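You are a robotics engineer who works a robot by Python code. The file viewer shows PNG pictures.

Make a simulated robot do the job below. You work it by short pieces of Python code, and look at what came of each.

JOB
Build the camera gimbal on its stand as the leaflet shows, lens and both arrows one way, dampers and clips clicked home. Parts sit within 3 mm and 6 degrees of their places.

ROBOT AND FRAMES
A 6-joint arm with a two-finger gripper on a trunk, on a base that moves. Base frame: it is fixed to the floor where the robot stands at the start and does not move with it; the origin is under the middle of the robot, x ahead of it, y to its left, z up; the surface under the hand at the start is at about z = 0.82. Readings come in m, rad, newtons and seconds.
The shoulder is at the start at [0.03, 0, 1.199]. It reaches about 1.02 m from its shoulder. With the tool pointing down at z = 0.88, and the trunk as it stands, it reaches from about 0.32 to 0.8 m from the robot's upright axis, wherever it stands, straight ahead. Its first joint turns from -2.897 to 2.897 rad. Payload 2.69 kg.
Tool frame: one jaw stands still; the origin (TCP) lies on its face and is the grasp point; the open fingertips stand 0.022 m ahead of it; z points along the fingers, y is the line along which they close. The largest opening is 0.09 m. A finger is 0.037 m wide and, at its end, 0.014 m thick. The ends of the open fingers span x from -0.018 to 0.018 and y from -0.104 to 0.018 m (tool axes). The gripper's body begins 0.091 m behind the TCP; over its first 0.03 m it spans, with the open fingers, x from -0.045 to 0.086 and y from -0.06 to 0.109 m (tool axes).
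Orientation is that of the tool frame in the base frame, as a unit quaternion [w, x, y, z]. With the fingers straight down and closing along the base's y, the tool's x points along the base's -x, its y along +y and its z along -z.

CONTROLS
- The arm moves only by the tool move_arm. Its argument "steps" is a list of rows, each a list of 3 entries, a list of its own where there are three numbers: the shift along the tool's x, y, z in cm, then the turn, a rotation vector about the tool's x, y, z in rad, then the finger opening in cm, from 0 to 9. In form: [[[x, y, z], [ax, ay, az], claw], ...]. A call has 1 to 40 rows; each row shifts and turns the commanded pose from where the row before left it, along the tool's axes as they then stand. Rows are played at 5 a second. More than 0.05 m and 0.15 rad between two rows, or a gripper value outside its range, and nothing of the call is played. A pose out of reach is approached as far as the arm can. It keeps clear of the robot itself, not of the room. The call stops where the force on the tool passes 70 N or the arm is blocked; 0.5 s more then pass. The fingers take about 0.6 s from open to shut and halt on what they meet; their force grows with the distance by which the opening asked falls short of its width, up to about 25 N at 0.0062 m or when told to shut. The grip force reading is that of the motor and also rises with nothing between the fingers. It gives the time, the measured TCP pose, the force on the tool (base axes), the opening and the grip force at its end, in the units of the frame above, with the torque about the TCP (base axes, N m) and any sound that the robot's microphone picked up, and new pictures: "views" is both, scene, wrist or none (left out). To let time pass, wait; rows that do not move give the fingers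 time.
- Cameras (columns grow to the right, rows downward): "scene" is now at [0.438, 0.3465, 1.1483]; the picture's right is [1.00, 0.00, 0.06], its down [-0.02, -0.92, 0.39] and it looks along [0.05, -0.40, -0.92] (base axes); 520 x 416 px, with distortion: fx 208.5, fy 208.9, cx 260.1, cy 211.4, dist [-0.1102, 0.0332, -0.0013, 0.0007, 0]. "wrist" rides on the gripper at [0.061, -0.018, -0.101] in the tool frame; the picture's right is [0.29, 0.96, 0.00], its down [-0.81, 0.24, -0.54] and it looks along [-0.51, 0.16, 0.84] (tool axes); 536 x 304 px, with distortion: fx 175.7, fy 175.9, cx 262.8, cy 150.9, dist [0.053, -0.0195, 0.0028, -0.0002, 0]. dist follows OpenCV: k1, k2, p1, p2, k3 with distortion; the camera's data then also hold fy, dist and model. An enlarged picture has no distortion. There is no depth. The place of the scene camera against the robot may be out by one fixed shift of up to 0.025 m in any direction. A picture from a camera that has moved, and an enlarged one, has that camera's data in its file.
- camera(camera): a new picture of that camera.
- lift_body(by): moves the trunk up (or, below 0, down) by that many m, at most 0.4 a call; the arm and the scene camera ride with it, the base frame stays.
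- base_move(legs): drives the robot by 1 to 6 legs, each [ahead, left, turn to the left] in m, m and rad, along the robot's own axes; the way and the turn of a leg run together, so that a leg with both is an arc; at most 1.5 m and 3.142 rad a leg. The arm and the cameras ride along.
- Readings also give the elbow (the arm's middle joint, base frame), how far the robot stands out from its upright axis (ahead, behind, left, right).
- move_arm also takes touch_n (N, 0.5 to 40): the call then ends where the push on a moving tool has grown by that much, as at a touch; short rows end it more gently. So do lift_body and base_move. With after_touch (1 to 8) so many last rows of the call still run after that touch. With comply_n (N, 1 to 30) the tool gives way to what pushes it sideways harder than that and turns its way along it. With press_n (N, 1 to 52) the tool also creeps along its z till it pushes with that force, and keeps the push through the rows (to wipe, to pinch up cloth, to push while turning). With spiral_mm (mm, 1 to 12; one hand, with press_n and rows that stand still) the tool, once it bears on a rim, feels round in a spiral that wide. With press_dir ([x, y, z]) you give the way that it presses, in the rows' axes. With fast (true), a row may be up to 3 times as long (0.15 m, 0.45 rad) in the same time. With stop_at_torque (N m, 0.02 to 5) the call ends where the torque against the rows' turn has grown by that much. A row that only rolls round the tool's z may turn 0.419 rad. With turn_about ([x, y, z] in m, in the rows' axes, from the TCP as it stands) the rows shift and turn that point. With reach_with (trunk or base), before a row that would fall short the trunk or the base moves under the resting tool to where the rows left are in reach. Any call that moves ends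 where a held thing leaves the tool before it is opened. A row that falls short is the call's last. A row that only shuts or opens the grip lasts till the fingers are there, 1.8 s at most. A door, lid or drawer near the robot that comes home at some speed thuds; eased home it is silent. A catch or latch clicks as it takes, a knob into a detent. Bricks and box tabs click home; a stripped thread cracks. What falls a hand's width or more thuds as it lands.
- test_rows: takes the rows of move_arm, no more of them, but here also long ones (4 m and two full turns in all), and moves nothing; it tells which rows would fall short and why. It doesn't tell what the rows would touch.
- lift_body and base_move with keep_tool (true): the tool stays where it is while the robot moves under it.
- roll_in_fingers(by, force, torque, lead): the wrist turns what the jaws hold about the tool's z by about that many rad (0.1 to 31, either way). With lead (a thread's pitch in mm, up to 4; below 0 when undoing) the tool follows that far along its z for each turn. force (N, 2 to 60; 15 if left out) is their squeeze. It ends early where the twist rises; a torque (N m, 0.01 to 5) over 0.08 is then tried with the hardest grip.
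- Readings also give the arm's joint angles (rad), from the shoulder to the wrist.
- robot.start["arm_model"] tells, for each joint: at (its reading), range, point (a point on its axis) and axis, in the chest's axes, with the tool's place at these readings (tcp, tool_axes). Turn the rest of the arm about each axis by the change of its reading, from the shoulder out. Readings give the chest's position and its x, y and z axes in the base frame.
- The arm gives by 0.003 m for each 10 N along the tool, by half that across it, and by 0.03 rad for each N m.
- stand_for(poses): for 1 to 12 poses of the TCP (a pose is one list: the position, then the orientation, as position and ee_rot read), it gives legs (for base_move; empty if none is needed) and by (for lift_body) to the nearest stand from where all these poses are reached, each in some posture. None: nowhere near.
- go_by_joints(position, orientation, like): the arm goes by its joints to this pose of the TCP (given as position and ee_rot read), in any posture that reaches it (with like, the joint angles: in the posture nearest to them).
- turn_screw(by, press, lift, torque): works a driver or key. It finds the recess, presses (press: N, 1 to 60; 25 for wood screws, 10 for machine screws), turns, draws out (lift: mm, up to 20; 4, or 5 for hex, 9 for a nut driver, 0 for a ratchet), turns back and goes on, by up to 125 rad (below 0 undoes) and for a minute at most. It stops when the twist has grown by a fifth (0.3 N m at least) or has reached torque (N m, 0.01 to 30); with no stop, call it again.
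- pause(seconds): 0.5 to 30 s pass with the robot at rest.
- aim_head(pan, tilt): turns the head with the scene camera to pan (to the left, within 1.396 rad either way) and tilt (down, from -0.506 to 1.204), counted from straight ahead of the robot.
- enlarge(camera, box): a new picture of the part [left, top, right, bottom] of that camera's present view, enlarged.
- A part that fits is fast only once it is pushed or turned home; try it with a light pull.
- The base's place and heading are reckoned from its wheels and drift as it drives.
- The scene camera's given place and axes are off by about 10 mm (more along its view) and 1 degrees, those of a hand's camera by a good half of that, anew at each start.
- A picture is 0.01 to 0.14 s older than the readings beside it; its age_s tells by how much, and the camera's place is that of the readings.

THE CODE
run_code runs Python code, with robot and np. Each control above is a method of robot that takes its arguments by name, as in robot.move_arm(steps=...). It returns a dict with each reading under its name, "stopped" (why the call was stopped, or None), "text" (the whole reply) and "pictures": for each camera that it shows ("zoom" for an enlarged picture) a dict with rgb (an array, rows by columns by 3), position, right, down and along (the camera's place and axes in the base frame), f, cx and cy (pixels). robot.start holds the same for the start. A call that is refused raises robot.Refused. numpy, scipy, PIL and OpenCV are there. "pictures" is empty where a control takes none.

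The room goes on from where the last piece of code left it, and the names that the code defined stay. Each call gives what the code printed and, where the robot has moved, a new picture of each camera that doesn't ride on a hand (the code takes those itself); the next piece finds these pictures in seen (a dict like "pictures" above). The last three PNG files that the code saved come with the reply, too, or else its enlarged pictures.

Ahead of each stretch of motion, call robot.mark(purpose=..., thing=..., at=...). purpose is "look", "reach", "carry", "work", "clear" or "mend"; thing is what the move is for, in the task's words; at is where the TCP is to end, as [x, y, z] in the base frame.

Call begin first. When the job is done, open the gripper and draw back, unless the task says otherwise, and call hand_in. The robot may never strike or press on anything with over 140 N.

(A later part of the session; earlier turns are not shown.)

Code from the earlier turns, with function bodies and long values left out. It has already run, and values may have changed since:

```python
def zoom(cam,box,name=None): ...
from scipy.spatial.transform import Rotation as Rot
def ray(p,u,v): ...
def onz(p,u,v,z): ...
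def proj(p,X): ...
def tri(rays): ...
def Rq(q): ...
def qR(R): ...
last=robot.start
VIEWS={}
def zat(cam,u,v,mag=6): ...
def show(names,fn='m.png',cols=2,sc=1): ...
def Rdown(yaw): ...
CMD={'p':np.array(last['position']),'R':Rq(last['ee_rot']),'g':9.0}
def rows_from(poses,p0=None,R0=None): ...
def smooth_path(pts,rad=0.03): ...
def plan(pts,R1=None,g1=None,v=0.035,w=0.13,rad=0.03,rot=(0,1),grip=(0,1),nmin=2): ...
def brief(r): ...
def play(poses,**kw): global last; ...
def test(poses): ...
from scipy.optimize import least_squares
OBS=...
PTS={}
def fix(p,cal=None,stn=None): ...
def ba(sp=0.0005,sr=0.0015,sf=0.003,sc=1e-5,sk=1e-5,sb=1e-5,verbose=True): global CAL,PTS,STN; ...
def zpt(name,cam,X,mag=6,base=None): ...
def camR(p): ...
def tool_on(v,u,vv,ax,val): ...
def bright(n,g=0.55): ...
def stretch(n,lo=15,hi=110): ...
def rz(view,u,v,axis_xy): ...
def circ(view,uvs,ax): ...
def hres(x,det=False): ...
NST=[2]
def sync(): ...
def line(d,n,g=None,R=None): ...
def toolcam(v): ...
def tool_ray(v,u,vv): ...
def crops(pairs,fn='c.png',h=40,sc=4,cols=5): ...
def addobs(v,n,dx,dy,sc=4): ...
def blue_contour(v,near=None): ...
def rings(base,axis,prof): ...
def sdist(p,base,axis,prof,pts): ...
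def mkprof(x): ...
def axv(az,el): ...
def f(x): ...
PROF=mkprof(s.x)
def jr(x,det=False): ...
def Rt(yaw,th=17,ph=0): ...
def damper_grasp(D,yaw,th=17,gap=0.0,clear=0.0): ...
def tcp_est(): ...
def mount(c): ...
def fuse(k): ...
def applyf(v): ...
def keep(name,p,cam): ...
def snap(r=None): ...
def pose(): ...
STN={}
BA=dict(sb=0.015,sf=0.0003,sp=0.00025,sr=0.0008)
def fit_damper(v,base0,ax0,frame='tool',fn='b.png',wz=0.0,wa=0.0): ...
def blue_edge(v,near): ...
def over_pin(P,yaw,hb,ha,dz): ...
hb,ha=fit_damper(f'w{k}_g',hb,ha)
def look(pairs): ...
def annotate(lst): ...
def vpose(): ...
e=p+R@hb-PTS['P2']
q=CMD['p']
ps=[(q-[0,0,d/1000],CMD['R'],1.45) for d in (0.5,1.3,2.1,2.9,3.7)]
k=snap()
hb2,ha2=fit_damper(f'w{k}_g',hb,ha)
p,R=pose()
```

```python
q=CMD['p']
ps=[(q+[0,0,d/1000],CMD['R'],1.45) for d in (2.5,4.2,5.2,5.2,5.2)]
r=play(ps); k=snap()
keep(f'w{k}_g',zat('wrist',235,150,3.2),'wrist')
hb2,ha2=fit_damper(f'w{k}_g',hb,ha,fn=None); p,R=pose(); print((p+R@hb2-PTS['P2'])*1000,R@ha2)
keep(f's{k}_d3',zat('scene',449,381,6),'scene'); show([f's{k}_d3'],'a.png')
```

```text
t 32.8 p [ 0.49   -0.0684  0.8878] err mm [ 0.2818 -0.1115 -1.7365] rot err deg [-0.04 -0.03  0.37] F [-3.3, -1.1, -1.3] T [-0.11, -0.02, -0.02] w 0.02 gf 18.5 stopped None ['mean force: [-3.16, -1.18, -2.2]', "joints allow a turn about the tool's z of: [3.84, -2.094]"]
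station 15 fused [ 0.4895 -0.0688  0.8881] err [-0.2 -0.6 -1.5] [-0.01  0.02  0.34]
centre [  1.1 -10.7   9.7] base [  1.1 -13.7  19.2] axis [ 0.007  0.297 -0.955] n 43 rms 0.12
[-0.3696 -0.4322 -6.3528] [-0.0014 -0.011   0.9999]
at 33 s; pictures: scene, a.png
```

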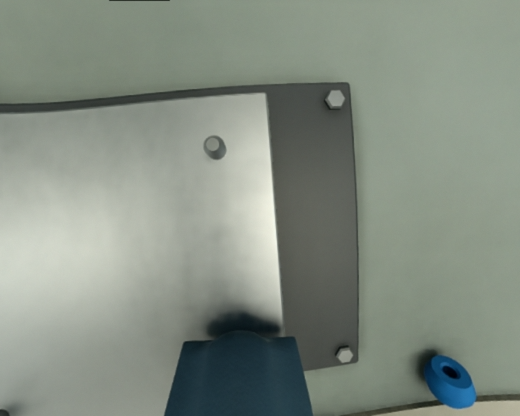

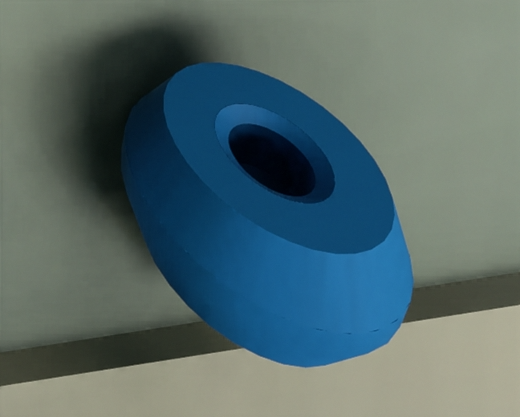

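```python
n17=np.array([0,-0.292,0.956])
for uv in [(606,100),(590,60),(560,22),(510,3),(450,8),(385,3),(330,22),(260,73),(150,125),(60,187),(0,203)]:
    print(uv,[((tool_on('w9_g',uv[0]/2.5,uv[1]/2.5,0,x)*1000).round(1).tolist(),round(tool_on('w9_g',uv[0]/2.5,uv[1]/2.5,0,x)@n17*1000,1)) for x in (0.012,0.015,0.0185)])
print('back of the jaw')
for uv in [(175,127),(140,140),(115,152),(75,175),(35,192),(0,208),(35,246),(72,275),(98,262)]:
    print(uv,[(tool_on('w12',*uv,0,x)*1000).round(1).tolist() for x in (0.012,0.0185,0.025,0.032)])
print('fixed finger')
for uv in [(283,122),(292,165),(317,172),(325,200),(345,240),(368,303)]:
    print(uv,[(tool_on('w12',*uv,0,x)*1000).round(1).tolist() for x in (0.012,0.0185,0.025)])
for nm,yaws in (('D4',(5,30,45,60,90)),('D1',(5,30,60))):
  for yaw in yaws:
    g,R=damper_grasp(PTS[nm],yaw,clear=0.002)
    print(nm,yaw,robot.test_rows(steps=rows_from([(g+[0,0,0.06],R,2.6),(g-R[:,2]*0.04,R,2.6),(g,R,2.6)]))['text'][:150])
```

```text
(606, 100) [([12.0, -27.0, 15.4], np.float64(22.6)), ([15.0, -26.3, 8.5], np.float64(15.8)), ([18.5, -25.6, 0.5], np.float64(7.9))]
(590, 60) [([12.0, -29.7, 22.7], np.float64(30.4)), ([15.0, -28.8, 15.3], np.float64(23.1)), ([18.5, -27.9, 6.7], np.float64(14.6))]
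(560, 22) [([12.0, -33.6, 29.3], np.float64(37.8)), ([15.0, -32.5, 21.5], np.float64(30.0)), ([18.5, -31.3, 12.4], np.float64(21.0))]
(510, 3) [([12.0, -38.3, 30.3], np.float64(40.2)), ([15.0, -36.9, 22.5], np.float64(32.3)), ([18.5, -35.3, 13.3], np.float64(23.0))]
(450, 8) [([12.0, -42.3, 25.2], np.float64(36.5)), ([15.0, -40.7, 17.7], np.float64(28.8)), ([18.5, -38.8, 8.9], np.float64(19.8))]
(385, 3) [([12.0, -46.9, 22.3], np.float64(35.0)), ([15.0, -45.0, 15.0], np.float64(27.4)), ([18.5, -42.7, 6.4], np.float64(18.6))]
(330, 22) [([12.0, -49.1, 15.4], np.float64(29.1)), ([15.0, -47.1, 8.5], np.float64(21.9)), ([18.5, -44.7, 0.4], np.float64(13.5))]
(260, 73) [([12.0, -50.0, 3.3], np.float64(17.7)), ([15.0, -47.9, -2.9], np.float64(11.2)), ([18.5, -45.4, -10.0], np.float64(3.7))]
(150, 125) [([12.0, -52.6, -8.4], np.float64(7.4)), ([15.0, -50.3, -13.8], np.float64(1.5)), ([18.5, -47.7, -20.1], np.float64(-5.3))]
(60, 187) [([12.0, -53.4, -18.4], np.float64(-2.0)), ([15.0, -51.0, -23.1], np.float64(-7.2)), ([18.5, -48.3, -28.7], np.float64(-13.3))]
(0, 203) [([12.0, -55.1, -21.6], np.float64(-4.6)), ([15.0, -52.6, -26.2], np.float64(-9.6)), ([18.5, -49.8, -31.5], np.float64(-15.6))]
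back of the jaw
(175, 127) [[12.0, -46.9, -16.1], [18.5, -42.7, -26.8], [25.0, -38.6, -37.4], [32.0, -34.1, -48.9]]
(140, 140) [[12.0, -53.4, -32.3], [18.5, -48.3, -40.7], [25.0, -43.3, -49.1], [32.0, -37.9, -58.2]]
(115, 152) [[12.0, -55.9, -42.0], [18.5, -50.5, -49.1], [25.0, -45.1, -56.2], [32.0, -39.3, -63.8]]
(75, 175) [[12.0, -57.8, -54.7], [18.5, -52.2, -60.0], [25.0, -46.5, -65.4], [32.0, -40.4, -71.1]]
(35, 192) [[12.0, -60.8, -62.0], [18.5, -54.8, -66.4], [25.0, -48.7, -70.7], [32.0, -42.2, -75.4]]
(0, 208) [[12.0, -63.0, -67.6], [18.5, -56.6, -71.1], [25.0, -50.3, -74.7], [32.0, -43.4, -78.6]]
(35, 246) [[12.0, -50.1, -73.7], [18.5, -45.5, -76.4], [25.0, -40.9, -79.2], [32.0, -36.0, -82.1]]
(72, 275) [[12.0, -40.2, -77.5], [18.5, -37.0, -79.8], [25.0, -33.7, -82.0], [32.0, -30.2, -84.4]]
(98, 262) [[12.0, -37.6, -74.8], [18.5, -34.7, -77.4], [25.0, -31.8, -80.0], [32.0, -28.7, -82.8]]
fixed finger
(283, 122) [[12.0, 12.7, 30.3], [18.5, 8.7, 13.3], [25.0, 4.7, -3.7]]
(292, 165) [[12.0, 12.5, -23.2], [18.5, 8.5, -32.8], [25.0, 4.5, -42.5]]
(317, 172) [[12.0, 26.0, -23.7], [18.5, 20.2, -33.3], [25.0, 14.4, -42.9]]
(325, 200) [[12.0, 24.5, -42.3], [18.5, 18.9, -49.4], [25.0, 13.2, -56.4]]
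(345, 240) [[12.0, 26.4, -58.9], [18.5, 20.5, -63.6], [25.0, 14.7, -68.4]]
(368, 303) [[12.0, 25.7, -75.3], [18.5, 19.9, -77.8], [25.0, 14.1, -80.4]]
D4 5 would fall short: row 1, 2 (row 1: joint 3 at its end (1 is at the shoulder); short by 0.018 m and 0.0 rad; another posture of the arm reaches the las
D4 30 every row is in reach
D4 45 every row is in reach
D4 60 every row is in reach
D4 90 every row is in reach
D1 5 every row is in reach
D1 30 every row is in reach
D1 60 every row is in reach
at 33 s; pictures: scene
```

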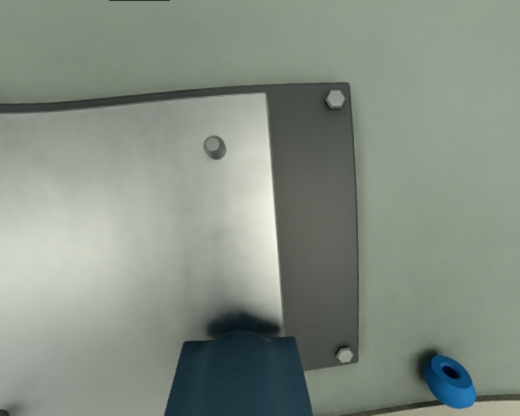

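```python
def release(g=2.6,up=0.036,side=0.001):
    p,R=CMD['p'],CMD['R']
    a=p+[0,0,0.0005]; b=a+R[:,1]*side-R[:,2]*0.003
    return [(a,R,g),(a+[0,0,0.0005],R,g),(b,R,g),(b-R[:,2]*up*0.3,R,g),(b-R[:,2]*up*0.75,R,g),(b-R[:,2]*up,R,g)]
def L(a): return [round(float(x),4) for x in a]
ps=release(); robot.mark(purpose='clear',thing='damper',at=L(ps[-1][0])); r=play(ps); k=snap()
PTS['T2']=PTS['P2']+[0,0,0.0293-0.0069]
look([('w','T2')])
sync()
g,R=damper_grasp(PTS['D4'],30,gap=0.0012,clear=0.0055)
p=CMD['p']
ps=plan([p+[-0.01,0,0.015],g-R[:,2]*0.10+[0.02,0,0],g-R[:,2]*0.05,g-R[:,2]*0.034],R,2.6,rad=0.03,rot=(0,0.7)); test(ps)
robot.mark(purpose='reach',thing='damper',at=L(g))
r=play(ps); k=snap()
keep(f'w{k}_g',zat('wrist',245,125,4),'wrist')
p,R_=pose(); b0=R_.T@(PTS['D4']-[0,0,0.0293]-p); print(b0*1000); b,a=fit_damper(f'w{k}_g',b0,R_.T@[0,0,1],wz=3,wa=10); print(p+R_@b,PTS['D4'])
```

```text
t 34.8 p [ 0.4916 -0.08    0.9267] err mm [ 0.7735 -0.7296 -0.7553] rot err deg [-0.04 -0.03  0.37] F [0.5, -0.4, 1.1] T [-0.01, 0.03, -0.01] w 0.0257 gf 0.1 stopped None ["joints allow a turn about the tool's z of: [3.84, -2.094]"]
station 16 fused [ 0.491  -0.0802  0.9274] err [ 0.1 -0.9 -0.1] [-0.04 -0.01  0.32]
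10 every row is in reach
t 37.2 p [0.2972 0.0107 0.8806] err mm [0.7511 0.0432 0.569 ] rot err deg [ 0.29 -0.09  0.09] F [0.2, 0.8, -0.8] T [-0.01, 0.01, -0.01] w 0.0257 gf 0.0 stopped None ["joints allow a turn about the tool's z of: [4.712, -1.222]"]
station 17 fused [0.2969 0.0112 0.8807] err [0.4 0.5 0.7] [ 0.26 -0.1   0.07]
[  0.8768 -15.2385  57.7854]
centre [  0.8 -12.8  48.1] base [  0.8 -15.8  57.6] axis [-0.004  0.295 -0.955] n 144 rms 0.16
[0.2954 0.0126 0.821 ] [0.2951 0.013  0.8503]
at 37 s; pictures: scene, c.png, b.png
```

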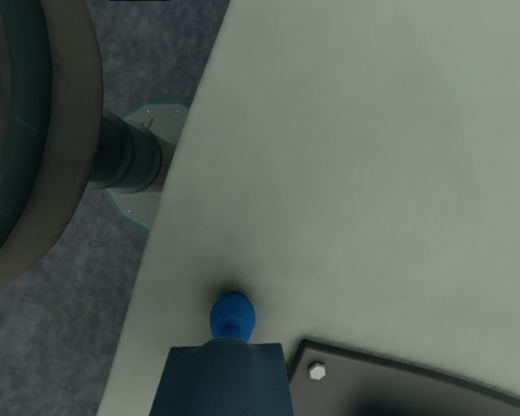

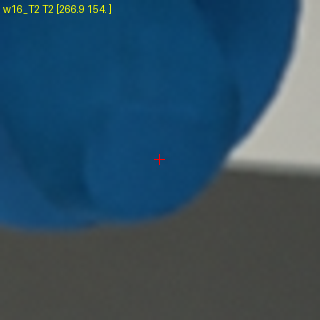

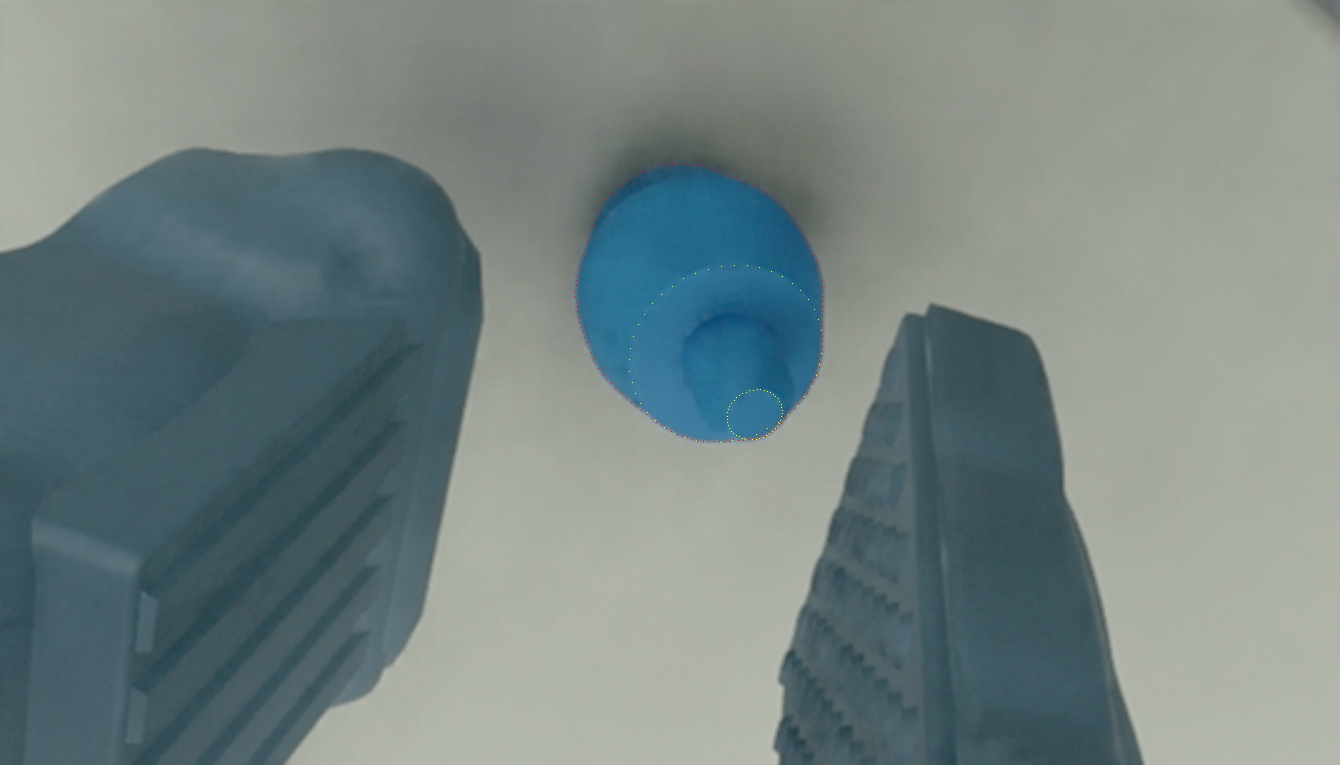

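```python
def pick_damper(b,a,gfin=1.7):
    p,R=pose(); c=b+a*0.010
    q1=CMD['p']+R@(c-[0,-0.0122,0.0140]); q2=CMD['p']+R@(c-[0,-0.0112,0.0100])
    ps=plan([q1],None,None,v=0.014)
    Rc=CMD['R']
    ps+=[(q1+(q2-q1)*0.2,Rc,2.2),(q1+(q2-q1)*0.6,Rc,2.2),(q2,Rc,2.2),(q2,Rc,2.2),(q2,Rc,gfin),(q2,Rc,gfin)]
    r=play(ps); k=snap(); keep(f'w{k}_g',zat('wrist',235,150,3.2),'wrist')
    return fit_damper(f'w{k}_g',[0.0005,-0.0138,0.020],[0,0.3,-0.954])
hb,ha=pick_damper(b,a)
```

```text
t 40.1 p [0.2924 0.0205 0.8441] err mm [1.3762 1.7682 0.9405] rot err deg [0.26 0.02 0.11] F [1.0, 0.3, 1.7] T [-0.02, -0.01, 0.02] w 0.0193 gf 11.1 stopped None ['mean force: [0.5, -0.51, 1.89]', "joints allow a turn about the tool's z of: [5.236, -0.698]"]
station 18 fused [0.2919 0.0201 0.8443] err [0.9 1.3 1.2] [0.22 0.06 0.11]
centre [  0.2 -10.9  10.6] base [  0.3 -14.   20.1] axis [-0.002  0.31  -0.951] n 43 rms 0.12
at 40 s; pictures: scene, b.png
```

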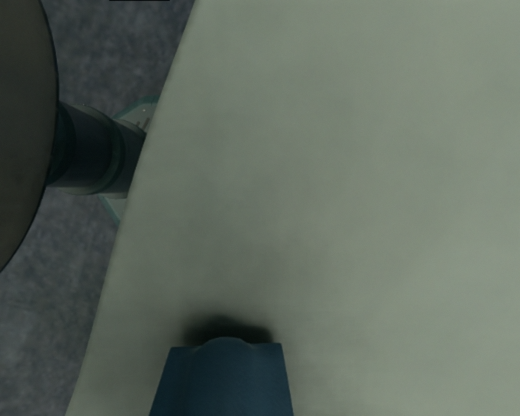

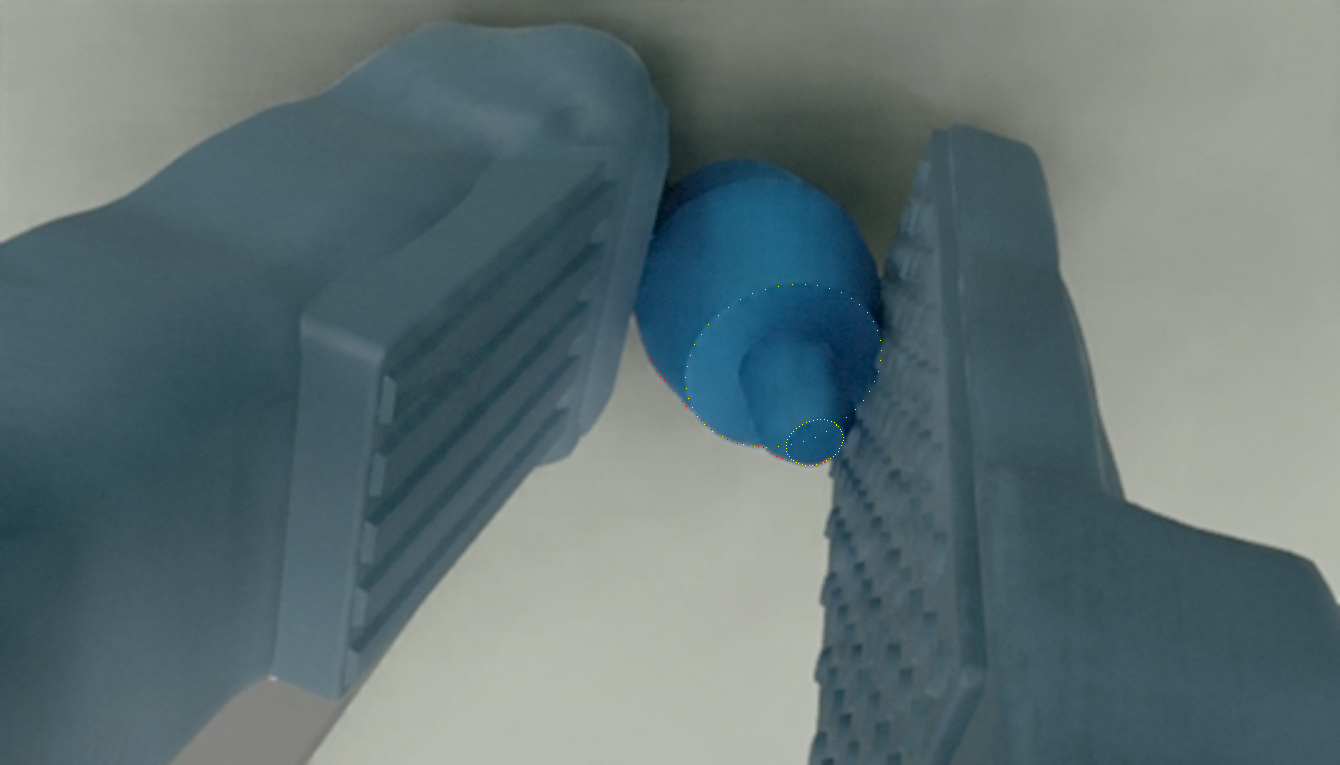

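```python
tgt,R=over_pin(PTS['P3'],12,hb,ha,0.004); print(tgt)
p=CMD['p']
ps=plan([[p[0]+0.004,p[1]-0.006,0.915],[tgt[0],tgt[1],0.917],tgt],R,v=0.03,rad=0.028,rot=(0.3,0.9)); test(ps)
robot.mark(purpose='carry',thing='damper',at=L(tgt-[0,0,0.011]))
r=play(ps); k=snap()
keep(f'w{k}_g',zat('wrist',235,150,3.2),'wrist')
hb,ha=fit_damper(f'w{k}_g',hb,ha)
show([f'w{k}'],'a.png',sc=2)
look([('s','P4'),('s','P1'),('s','B1'),('s','B4'),('w','P1'),('w','P4'),('w','B4'),('w','B3')])
p,R=pose(); print((p+R@hb-PTS['P3'])*1000,R@ha)
```

```text
[ 0.4131 -0.081   0.8993]
11 every row is in reach
t 42.7 p [ 0.4132 -0.0809  0.8993] err mm [0.1183 0.1058 0.0285] rot err deg [ 0.23  0.05 -0.28] F [0.0, -0.1, -0.2] T [0.01, -0.01, -0.01] w 0.0193 gf 11.7 stopped None ["joints allow a turn about the tool's z of: [4.014, -1.745]"]
station 19 fused [ 0.4128 -0.0807  0.8995] err [-0.3  0.3  0.2] [ 0.22  0.11 -0.23]
centre [  0.1 -10.8  10.7] base [  0.1 -13.9  20.2] axis [ 0.001  0.309 -0.951] n 82 rms 0.12
[-0.1896  0.5288  4.1347] [-0.0011 -0.0053  1.    ]
at 43 s; pictures: scene, b.png, a.png, c.png
```

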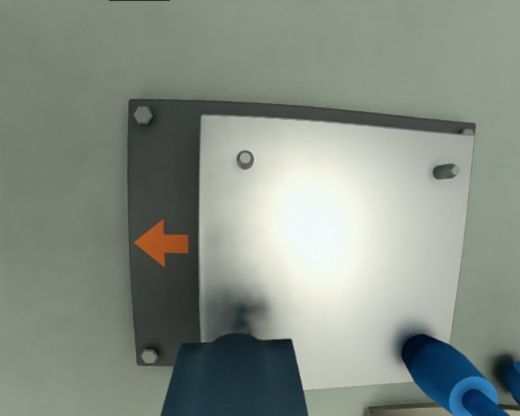

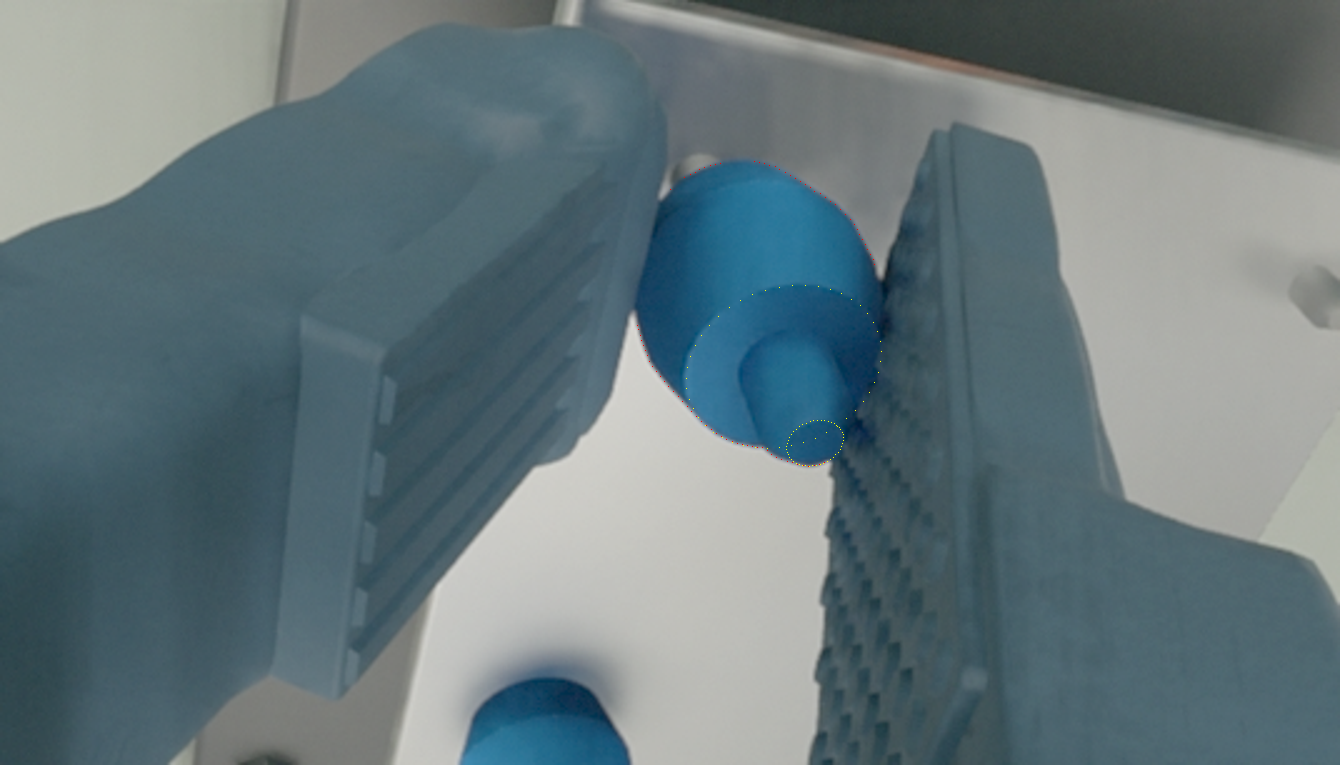

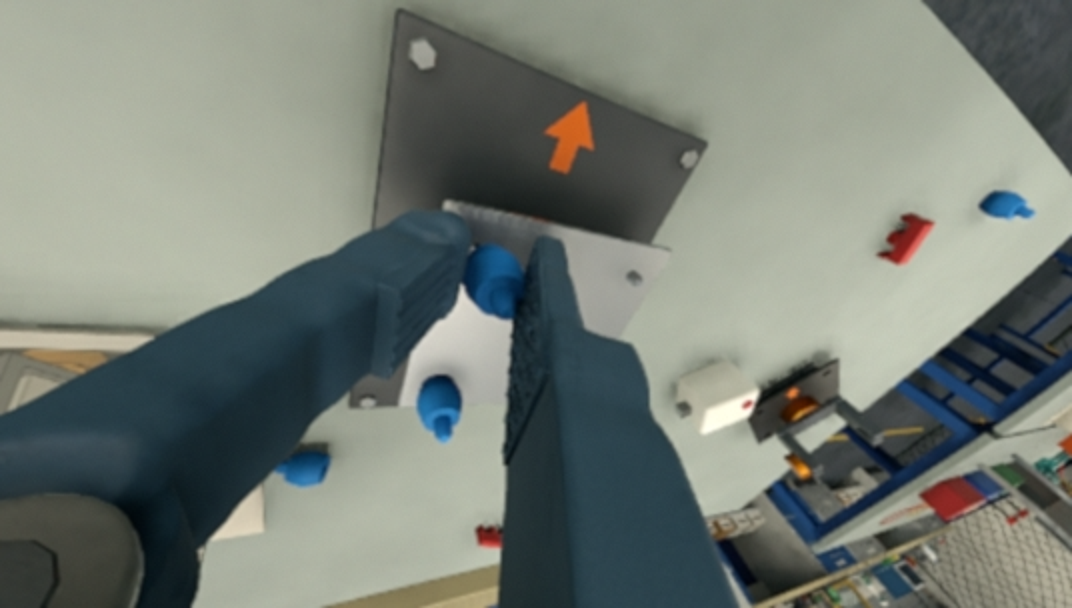

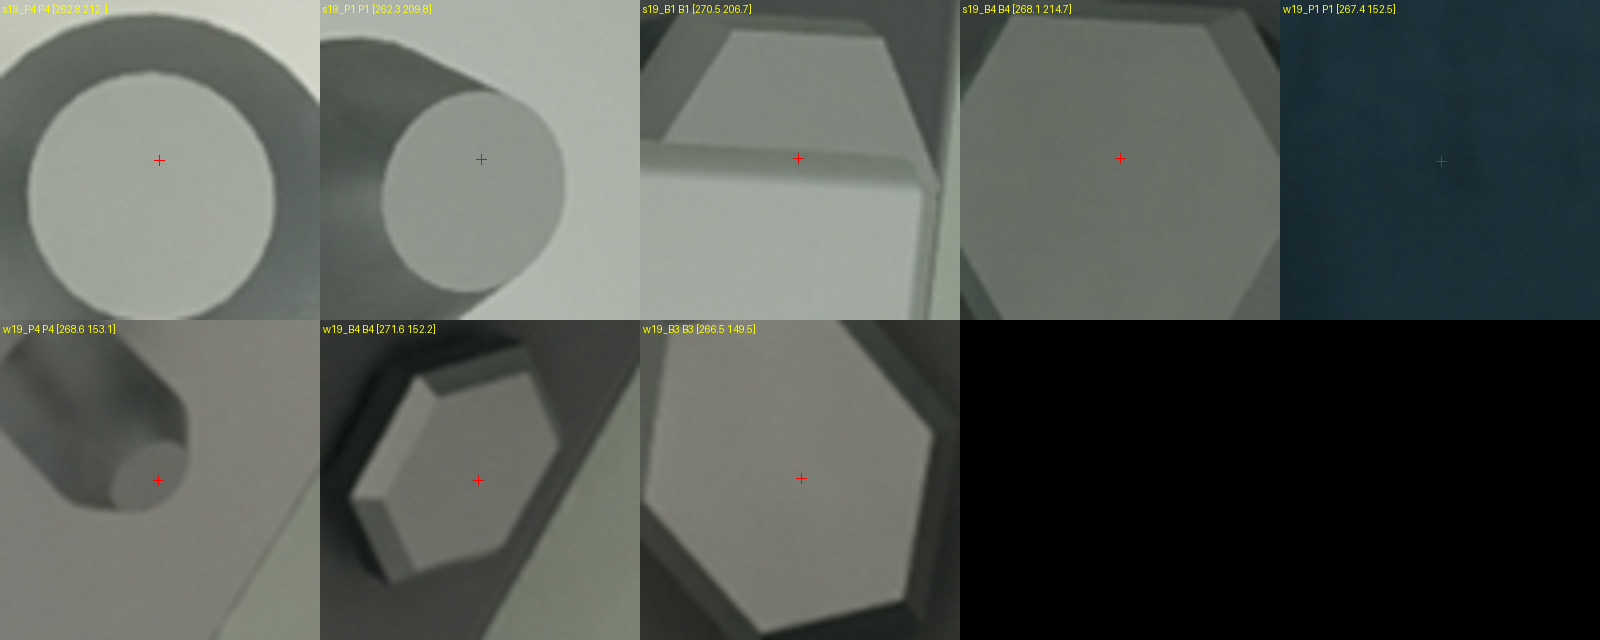

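```python
annotate([('s','P4',-7,37),('s','P1',-7,33),('s','B4',-4,14),('w','P4',-9,-4),('w','B4',-7,-8),('w','B3',-12,-11)])
ba(verbose=False,**BA)
keep('w19_c1',zat('wrist',453,120,6),'wrist')
def insert(pin):
    p,R=vpose(); e=p+R@hb-PTS[pin]; print('offset',e*1000)
    q=CMD['p']-e
    robot.mark(purpose='work',thing='damper',at=L(q-[0,0,0.007]))
    ps=[(q-[0,0,d/1000],CMD['R'],CMD['g']) for d in (-2,-0.3,1.2,2.7,4.2,5.7,7)]
    r=play(ps,touch_n=5); return inhand(pin)
def inhand(pin):
    k=snap(); keep(f'w{k}_g',zat('wrist',235,150,3.2),'wrist')
    hb2,ha2=fit_damper(f'w{k}_g',hb,ha,wz=2); p,R=pose(); e=(p+R@hb2-PTS[pin])*1000; print(e,R@ha2); return e
def press_home(pin):
    q=CMD['p']; r=play([(q-[0,0,d/1000],CMD['R'],1.4) for d in (0.5,1.3,2.1,2.9,3.6)],touch_n=13); inhand(pin)
    if 'snap' in r['text']:
        q=CMD['p']; d0=pose()[0][2]-q[2]
        r=play([(q+[0,0,d],CMD['R'],1.4) for d in (d0*0.7,d0+0.0007,d0+0.0018,d0+0.0018,d0+0.0018)]); inhand(pin)
e=insert('P3')
if e[2]<-5: press_home('P3')
```

```text
cost 69.0 rms 0.71 []
scene [0.3, -1.2, 11.2, 2.3, 14.1, -5.5, 0.1, -0.0, -0.0, -0.0, -7.2, 7.5, -2.5] +- [0.3, 0.3, 0.6, 0.7, 0.7, 0.8, 0.3, 0.0, 0.0, 0.0, 0.1, 0.1, 0.3]
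wrist [1.7, -1.6, 6.8, -6.9, -6.1, -7.5, -0.1, 0.0, -0.0, -0.0, 0.0, -0.0, 0.0] +- [0.3, 0.4, 0.6, 0.7, 0.7, 0.8, 0.3, 0.0, 0.0, 0.0, 0.0, 0.0, 0.0]
(0.0, 'f') [ 0.08 -0.18  0.01 -0.6  -0.4  -0.1 ]
(3.5, 'f') [ 0.02  0.05  0.49  0.38 -0.94  0.14]
(6.2, 'f') [-0.06 -0.13  0.2  -0.19  0.04  0.01]
(8.0, 'f') [-0.27 -0.2  -0.21  0.02  0.01 -0.04]
(14.6, 'f') [ 0.34  0.3  -0.49 -0.2   0.09 -0.24]
(19.0, 'f') [ 0.01  0.22  0.13 -0.12  0.22 -0.18]
(28.1, 'f') [-0.18 -0.35 -0.11  0.15  0.4   0.18]
(42.7, 'f') [ 0.05  0.29  0.   -0.1  -0.04  0.45]
offset [-0.1505  0.924   4.4397]
t 44.5 p [ 0.4135 -0.0815  0.8886] err mm [0.2678 0.4298 0.7683] rot err deg [ 0.22  0.14 -0.15] F [-1.2, -0.1, 4.0] T [-0.05, 0.03, -0.01] w 0.0193 gf 11.1 stopped None ["joints allow a turn about the tool's z of: [4.189, -1.745]", 'heard: snap']
station 20 fused [ 0.4135 -0.0812  0.8886] err [0.3 0.7 0.8] [ 0.12  0.08 -0.19]
centre [  0.2 -10.8  10.8] base [  0.3 -13.9  20.3] axis [-0.001  0.309 -0.951] n 45 rms 0.08
[ 0.3797  0.0392 -6.5185] [ 0.0001 -0.0025  1.    ]
t 45.8 p [ 0.4135 -0.0816  0.8885] err mm [0.2678 0.3298 4.2683] rot err deg [ 0.22  0.14 -0.15] F [0.3, 1.4, 14.3] T [0.0, -0.01, 0.03] w 0.0194 gf 24.5 stopped None ["joints allow a turn about the tool's z of: [4.189, -1.745]"]
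station 21 fused [ 0.4136 -0.0814  0.8885] err [0.3 0.6 4.3] [ 0.16  0.06 -0.18]
centre [  0.2 -10.7  10.8] base [  0.3 -13.8  20.3] axis [-0.002  0.312 -0.95 ] n 43 rms 0.12
[ 0.3716  0.037  -6.5905] [ 0.0003 -0.0002  1.    ]
at 46 s; pictures: scene, b.png
```

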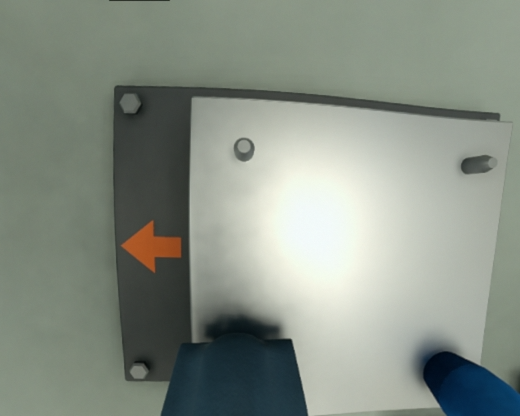

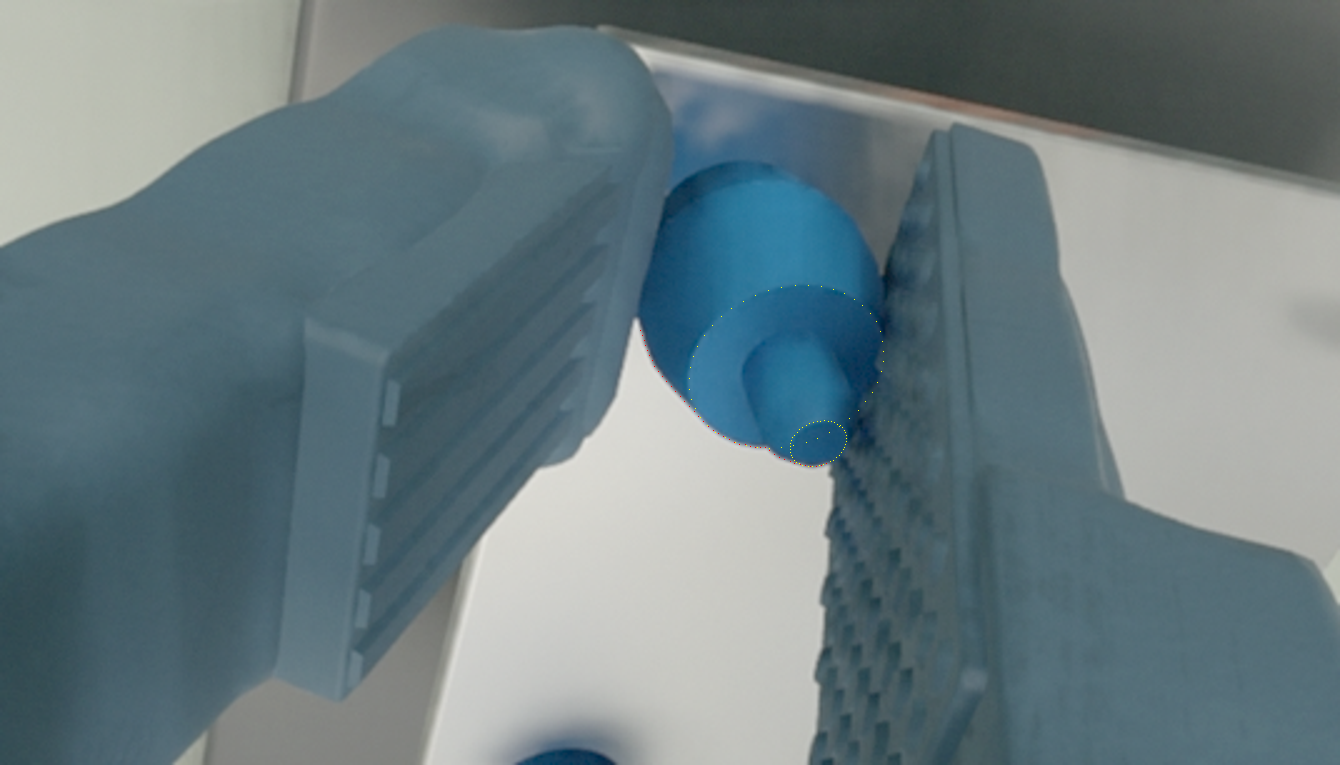

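```python
def pull(pin,g=None):
    q=CMD['p']; d0=pose()[0][2]-q[2]; g=g or CMD['g']
    r=play([(q+[0,0,d],CMD['R'],g) for d in (d0*0.7,d0+0.0004,d0+0.0012,d0+0.0012,d0+0.0012)]); return inhand(pin)
pull('P3')
```

```text
t 46.9 p [ 0.4135 -0.0816  0.8886] err mm [ 0.2678  0.3298 -1.1226] rot err deg [ 0.22  0.14 -0.15] F [0.9, -0.3, -3.5] T [0.01, 0.04, -0.02] w 0.0197 gf 24.8 stopped None ['mean force: [0.57, 0.45, -2.94]', "joints allow a turn about the tool's z of: [4.189, -1.745]"]
station 22 fused [ 0.4136 -0.0813  0.8886] err [ 0.4  0.6 -1.1] [ 0.13  0.1  -0.18]
centre [  0.2 -10.7  10.8] base [  0.2 -13.8  20.3] axis [-0.     0.311 -0.95 ] n 43 rms 0.11
[ 0.4201  0.0694 -6.5168] [-0.0009 -0.0013  1.    ]
at 47 s; pictures: scene, b.png
```

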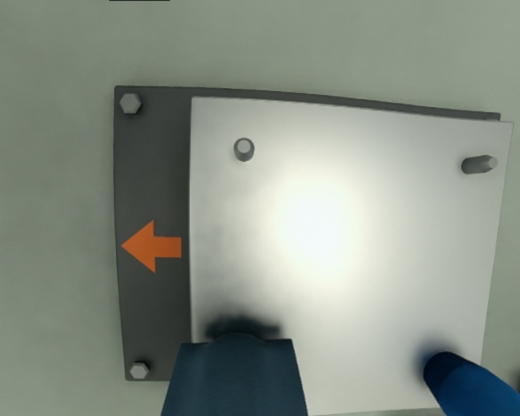

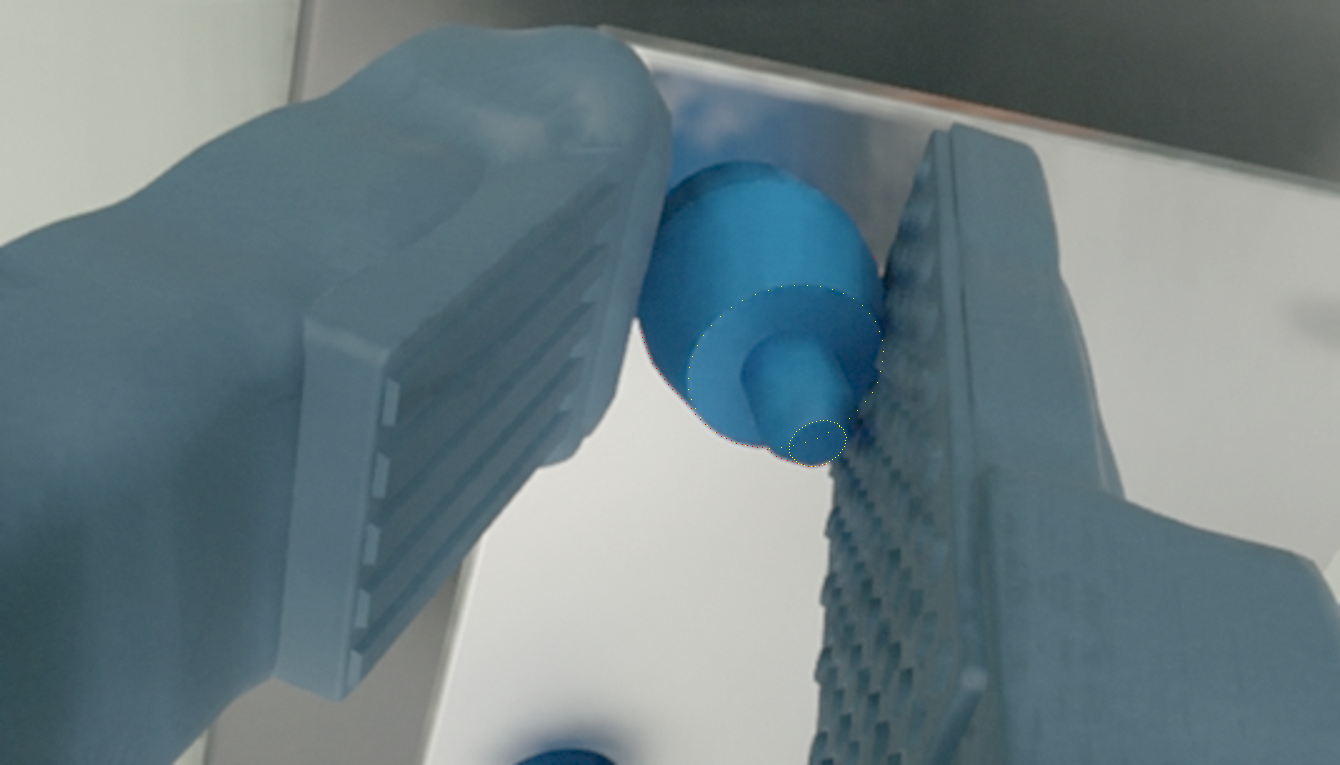

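```python
def plane(v,a,b):
    o,d1=ray(fix(v),*a);_,d2=ray(fix(v),*b); n=np.cross(d1,d2); return o,n/np.linalg.norm(n)
def hit(v,uv,pl):
    o,d=ray(fix(v),*uv); return o+d*((pl[0]-o)@pl[1])/(d@pl[1])
pl=plane('s1_l5',(92/1.5,84/1.5),(780/1.5,272/1.5))
for uv in [(193.5,130),(190,210),(183.5,303)]: print('edge',hit('w1',uv,pl))
print('sheet corner',tri([ray(fix('s1'),451,180),ray(fix('w1_lc'),337,271),ray(fix('w6'),96,147)]))
print('front corner',tri([ray(fix('s1_l5'),92/1.5,84/1.5),ray(fix('w6'),183,24),ray(fix('w1_lc'),210,44)]))
print('strut foot',onz(fix('s1'),456,225,0.823),onz(fix('s0'),352,356,0.823))
# lying damper anew
cs={v:blue_edge(v,np.array(VIEWS[v]['rgb'].shape[1::-1])/2) for v in ('w6_d3','s6_d3','s15_d3')}
def f(x): return np.concatenate([sdist(fix(v),x[:3]/1000,axv(x[3]/50,x[4]/50),PROF,cs[v]) for v in cs])
s=least_squares(f,np.r_[608.5,-102.5,834,-62.6,-13.8],loss='soft_l1'); LB=s.x[:3]/1000; LA=axv(*(s.x[3:]/50)); LC=LB+LA*0.01; print(LB,LC,np.degrees(s.x[3:]/50),np.std(s.fun))
def Rside(az,phi):  # hand stands at azimuth az, leaning phi from the upright toward tool -x
    return Rt(az,0,phi)
print(Rside(120,85))
for pin,azs in (('P1',(20,35,45,55)),('P4',(105,120,135))):
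    for az in azs:
        for phi in (75,86):
            R=Rside(az,phi); g=PTS[pin]+[0,0,0.003]-R@np.array([-0.008,-0.0106,0.0105])
            rows=rows_from([([0.55,0.03,0.95],Rt(60,14),2),([0.60,0.03,0.90],Rt(108,14),2),(g+[0,0,0.05],R,2),(g,R,2)])
            print(pin,az,phi,robot.test_rows(steps=rows)['text'][:230])
```

```text
edge [ 0.5179 -0.1579  0.8192]
edge [ 0.5959 -0.1421  0.9575]
edge [ 0.6553 -0.1345  1.0557]
sheet corner (array([ 0.6992, -0.1223,  0.8261]), [np.float64(0.0004957091702360577), np.float64(0.00085888591993985), np.float64(0.0005183411664872747)])
front corner (array([ 0.5156, -0.154 ,  0.8216]), [np.float64(0.00039958581211431193), np.float64(0.00038103335592381296), np.float64(0.0006939086057152249)])
strut foot [ 0.7085 -0.2085  0.823 ] [ 0.7086 -0.2128  0.823 ]
[ 0.608  -0.1024  0.8338] [ 0.6111 -0.1115  0.8311] [-71.0034 -15.7586] 0.7298706958866198
[[ 0.0436 -0.866   0.4981]
 [-0.0755 -0.5    -0.8627]
 [ 0.9962  0.     -0.0872]]
P1 20 75 every row is in reach
P1 20 86 would fall short: row 3, 4 (row 3: joint 5 at its end (1 is at the shoulder); short by 0.018 m and 0.297 rad; no clear posture reaches the last pose from here; it does with the base 0.1 m ahead and 0.0 to the left; it does with th
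P1 35 75 every row is in reach
P1 35 86 would fall short: row 3, 4 (row 3: joint 5 at its end (1 is at the shoulder); short by 0.006 m and 0.105 rad; no clear posture reaches the last pose from here; it does with the base 0.1 m ahead and 0.0 to the left; it does with th
P1 45 75 every row is in reach
P1 45 86 every row is in reach
P1 55 75 every row is in reach
P1 55 86 every row is in reach
P4 105 75 every row is in reach
P4 105 86 every row is in reach
P4 120 75 every row is in reach
P4 120 86 every row is in reach
P4 135 75 every row is in reach
P4 135 86 every row is in reach
at 47 s; pictures: scene
```

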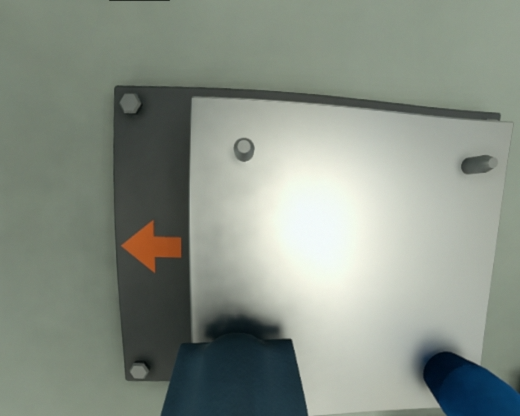

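```python
def boxpts(x,y,z,d=0.004):
    ax=[np.linspace(a/1000,b/1000,max(2,int(abs(b-a)/1000/d)+1)) for a,b in (x,y,z)]
    G=np.stack(np.meshgrid(*ax,indexing='ij'),-1); m=np.zeros(G.shape[:3],bool); m[[0,-1]]=m[:,[0,-1]]=m[:,:,[0,-1]]=True
    return G[m]
HINGE=np.array([0,-0.0487,-0.0842])
def jaw_pts(op):
    # outline at reading 24.7 mm
    poly=np.array([(-25.5,8),(-26,12),(-34,15.3),(-38,14),(-45,9),(-48,-3),(-52,-15),(-57,-40),(-62,-62),(-68,-84),(-30,-84),(-35,-60),(-35,-27),(-29.5,2),(-25.5,8)])/1000
    P=[]
    for a,b in zip(poly[:-1],poly[1:]):
        for t in np.linspace(0,1,max(2,int(np.linalg.norm(b-a)/0.003))):
            q=a+(b-a)*t; hw=0.018 if q[1]>-0.05 else 0.03
            if q[0]>-0.028: hw=0.014
            P+=[(x,*q) for x in np.linspace(-hw,hw,9)]
    return HINGE+Rot.from_rotvec([(op-24.7)/91.5,0,0]).apply(np.array(P)-HINGE)
cyl=np.array([(0.056*np.cos(t),0.056*np.sin(t),z) for t in np.linspace(0,6.28,48) for z in np.arange(-0.121,-0.30,-0.005)])
HAND=dict(finger=np.vstack([boxpts((-15.2,15.2),(0,14),(22,5),0.002),boxpts((-18.5,18.5),(0,18),(5,-28),0.003),boxpts((-25,25),(0,32),(-28,-91))]),
 body=boxpts((-45,45),(-60,109),(-91,-125)),wcam=boxpts((40,86),(-50,15),(-88,-135)),wrist=cyl)
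def obox(c,size,R): return (np.array(c,float),np.array(size)/2,R)
Rz=lambda a:Rot.from_euler('z',a,degrees=True).as_matrix()
SC=np.mean([PTS[n] for n in ('P1','P2','P3','P4')],0); SYAW=np.degrees(np.arctan2(*(PTS['P1']+PTS['P2']-PTS['P3']-PTS['P4'])[1::-1])); print(SC,SYAW)
Rl=Rz(9.8)@Rot.from_euler('y',-59.3,degrees=True).as_matrix()
OBST=dict(table=obox([0.55,0,0.7206],[0.62,1.6,0.2],Rz(9.8)),panel=obox(np.array([0.5156,-0.154,0.8216])+Rl@[0.155,-0.23,0],[0.31,0.46,0.004],Rl),
 sheet=obox(np.array([0.5156,-0.154,0.8216])+Rz(9.8)@[0.093,-0.23,0],[0.187,0.46,0.005],Rz(9.8)),
 sbase=obox([SC[0],SC[1],0.825],[0.2,0.15,0.009],Rz(SYAW)),white=obox([SC[0],SC[1],0.8626],[0.107,0.107,0.004],Rz(SYAW)),
 campart=obox([0.487,0.183,0.841],[0.055,0.06,0.042],Rz(40)),yoke=obox([0.485,0.34,0.865],[0.09,0.03,0.09],Rz(-26)),gplate=obox([0.483,0.341,0.83],[0.104,0.104,0.019],Rz(-26)),
 c1=obox([0.305,0.235,0.831],[0.036,0.012,0.021],Rz(45)),c2=obox([0.742,0.087,0.831],[0.036,0.012,0.021],Rz(80)))
for n in '23': OBST['T'+n]=obox([*PTS['P'+n][:2],0.8793],[0.02,0.02,0.0295],Rz(SYAW))
def clearance(p,R,op,skip=(),top=5):
    out=[]
    for hn,P in dict(HAND,jaw=jaw_pts(op)).items():
        W=P@R.T+p
        for on,(c,h,Q) in OBST.items():
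            if on in skip: continue
            q=np.abs((W-c)@Q)-h; d=np.linalg.norm(np.maximum(q,0),axis=1)+np.minimum(q.max(1),0); out.append((round(float(d.min())*1000,1),hn,on))
    return sorted(out)[:top]
for phi in (10,15,18,22):
  for th in (12,15):
    R=Rt(-71,th,-phi); 
    # keep the closing direction square to the damper's axis
    R=Rt(-71,0,0)@Rot.from_euler('x',-th,degrees=True).as_matrix()@Rot.from_euler('y',-phi,degrees=True).as_matrix()
    y=R[:,1]; dz=np.degrees(np.arcsin(y@LA)); R=Rz(dz)@R
    p=LC-R@[0.008,-0.0106,0.011]; print(phi,th,round(R[:,1]@LA,3),R[:,2],clearance(p,R,20))
for pin,azs in (('P1',(40,45,55)),('P4',(105,120,135))):
    for az in azs:
        R=Rside(az,85); g=PTS[pin]+[0,0,0.006]-R@np.array([-0.008,-0.0106,0.0105]); print(pin,az,clearance(g,R,24))
```

```text
[ 0.4457 -0.0443  0.8716] 9.378855902553585
10 12 -0.003 [ 0.2442 -0.1115 -0.9633] [(-1.7, 'wrist', 'panel'), (-0.9, 'body', 'panel'), (-0.5, 'jaw', 'panel'), (0.9, 'finger', 'table'), (1.7, 'jaw', 'table')]
10 15 -0.005 [ 0.2911 -0.1019 -0.9513] [(-2.0, 'body', 'panel'), (-1.8, 'wrist', 'panel'), (-1.7, 'jaw', 'panel'), (0.9, 'jaw', 'table'), (1.6, 'finger', 'table')]
15 12 -0.003 [ 0.2636 -0.1945 -0.9448] [(-0.9, 'body', 'panel'), (-0.6, 'jaw', 'panel'), (-0.5, 'wrist', 'panel'), (0.5, 'finger', 'table'), (1.0, 'jaw', 'table')]
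15 15 -0.005 [ 0.3084 -0.1855 -0.933 ] [(-1.6, 'body', 'panel'), (-0.4, 'jaw', 'panel'), (0.1, 'jaw', 'table'), (0.3, 'wrist', 'panel'), (1.2, 'finger', 'table')]
18 12 -0.003 [ 0.2742 -0.2437 -0.9303] [(0.3, 'finger', 'table'), (0.5, 'jaw', 'table'), (2.3, 'jaw', 'panel'), (3.1, 'body', 'panel'), (4.5, 'wrist', 'panel')]
18 15 -0.005 [ 0.3176 -0.235  -0.9187] [(-0.4, 'jaw', 'table'), (1.0, 'finger', 'table'), (2.8, 'jaw', 'panel'), (3.7, 'body', 'panel'), (5.9, 'wrist', 'panel')]
22 12 -0.003 [ 0.2873 -0.3082 -0.9069] [(-0.0, 'jaw', 'table'), (0.1, 'finger', 'table'), (7.2, 'jaw', 'panel'), (7.7, 'finger', 'sheet'), (8.4, 'jaw', 'sheet')]
22 15 -0.005 [ 0.3286 -0.2999 -0.8956] [(-1.0, 'jaw', 'table'), (0.8, 'finger', 'table'), (7.5, 'jaw', 'sheet'), (7.7, 'jaw', 'panel'), (8.1, 'finger', 'sheet')]
P1 40 [(-11.7, 'body', 'campart'), (2.6, 'jaw', 'white'), (3.0, 'finger', 'white'), (20.7, 'wrist', 'table'), (29.0, 'body', 'table')]
P1 45 [(-10.9, 'body', 'campart'), (2.6, 'jaw', 'white'), (3.0, 'finger', 'white'), (20.7, 'wrist', 'table'), (29.0, 'body', 'table')]
P1 55 [(-9.7, 'body', 'campart'), (2.6, 'jaw', 'white'), (3.0, 'finger', 'white'), (8.2, 'wrist', 'campart'), (20.7, 'wrist', 'table')]
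P4 105 [(2.6, 'jaw', 'white'), (2.9, 'finger', 'white'), (11.2, 'wrist', 'c1'), (20.7, 'wrist', 'table'), (28.9, 'body', 'table')]
P4 120 [(2.6, 'jaw', 'white'), (2.9, 'finger', 'white'), (18.2, 'wrist', 'c1'), (20.7, 'wrist', 'table'), (28.9, 'body', 'table')]
P4 135 [(2.6, 'jaw', 'white'), (2.9, 'finger', 'white'), (20.7, 'wrist', 'table'), (28.9, 'body', 'table'), (34.5, 'finger', 'sbase')]
at 47 s; pictures: none, as the robot has not moved
```

```python
ps=release(); robot.mark(purpose='clear',thing='damper',at=L(ps[-1][0])); r=play(ps); k=snap()
PTS['T3']=PTS['P3']+[0,0,0.0293-0.0069]
look([('w','T3')])
sync()
g,R=damper_grasp(PTS['D1'],12,gap=0.0012,clear=0.0055)
p=CMD['p']
ps=plan([p+[-0.005,0.005,0.012],g-R[:,2]*0.085,g-R[:,2]*0.034],R,2.6,rad=0.03,rot=(0,0.7)); test(ps)
robot.mark(purpose='reach',thing='damper',at=L(g))
r=play(ps); k=snap()
keep(f'w{k}_g',zat('wrist',245,125,4),'wrist')
p,R_=pose(); b0=R_.T@(PTS['D1']-[0,0,0.0293]-p); print(b0*1000); b,a=fit_damper(f'w{k}_g',b0,R_.T@[0,0,1],wz=3,wa=10); print(p+R_@b,PTS['D1'])
show([f'w{k}'],'a.png',sc=2)
```

```text
t 48.8 p [ 0.4159 -0.0924  0.9288] err mm [0.4448 0.4255 1.183 ] rot err deg [ 0.24 -0.05 -0.41] F [0.9, -0.4, 0.0] T [0.0, 0.02, -0.01] w 0.0256 gf 0.1 stopped None ["joints allow a turn about the tool's z of: [4.014, -1.92]"]
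station 23 fused [ 0.4157 -0.0929  0.9277] err [ 0.2 -0.1  0. ] [ 0.19  0.03 -0.28]
16 every row is in reach
t 53.1 p [0.2471 0.3063 0.8803] err mm [-0.1181 -0.4522  0.5893] rot err deg [-0.01  0.07 -0.04] F [-0.4, -0.4, -0.1] T [-0.01, 0.01, 0.01] w 0.0256 gf 0.1 stopped None ["joints allow a turn about the tool's z of: [4.538, -1.396]"]
station 24 fused [0.2467 0.3065 0.88  ] err [-0.6 -0.2  0.3] [-0.14  0.05 -0.  ]
[ -0.6792 -14.5031  57.5783]
centre [ -0.6 -11.9  48. ] base [ -0.6 -14.8  57.5] axis [ 0.002  0.29  -0.957] n 145 rms 0.16
[0.2467 0.3091 0.8206] [0.2466 0.3094 0.85  ]
at 53 s; pictures: scene, c.png, b.png, a.png
```

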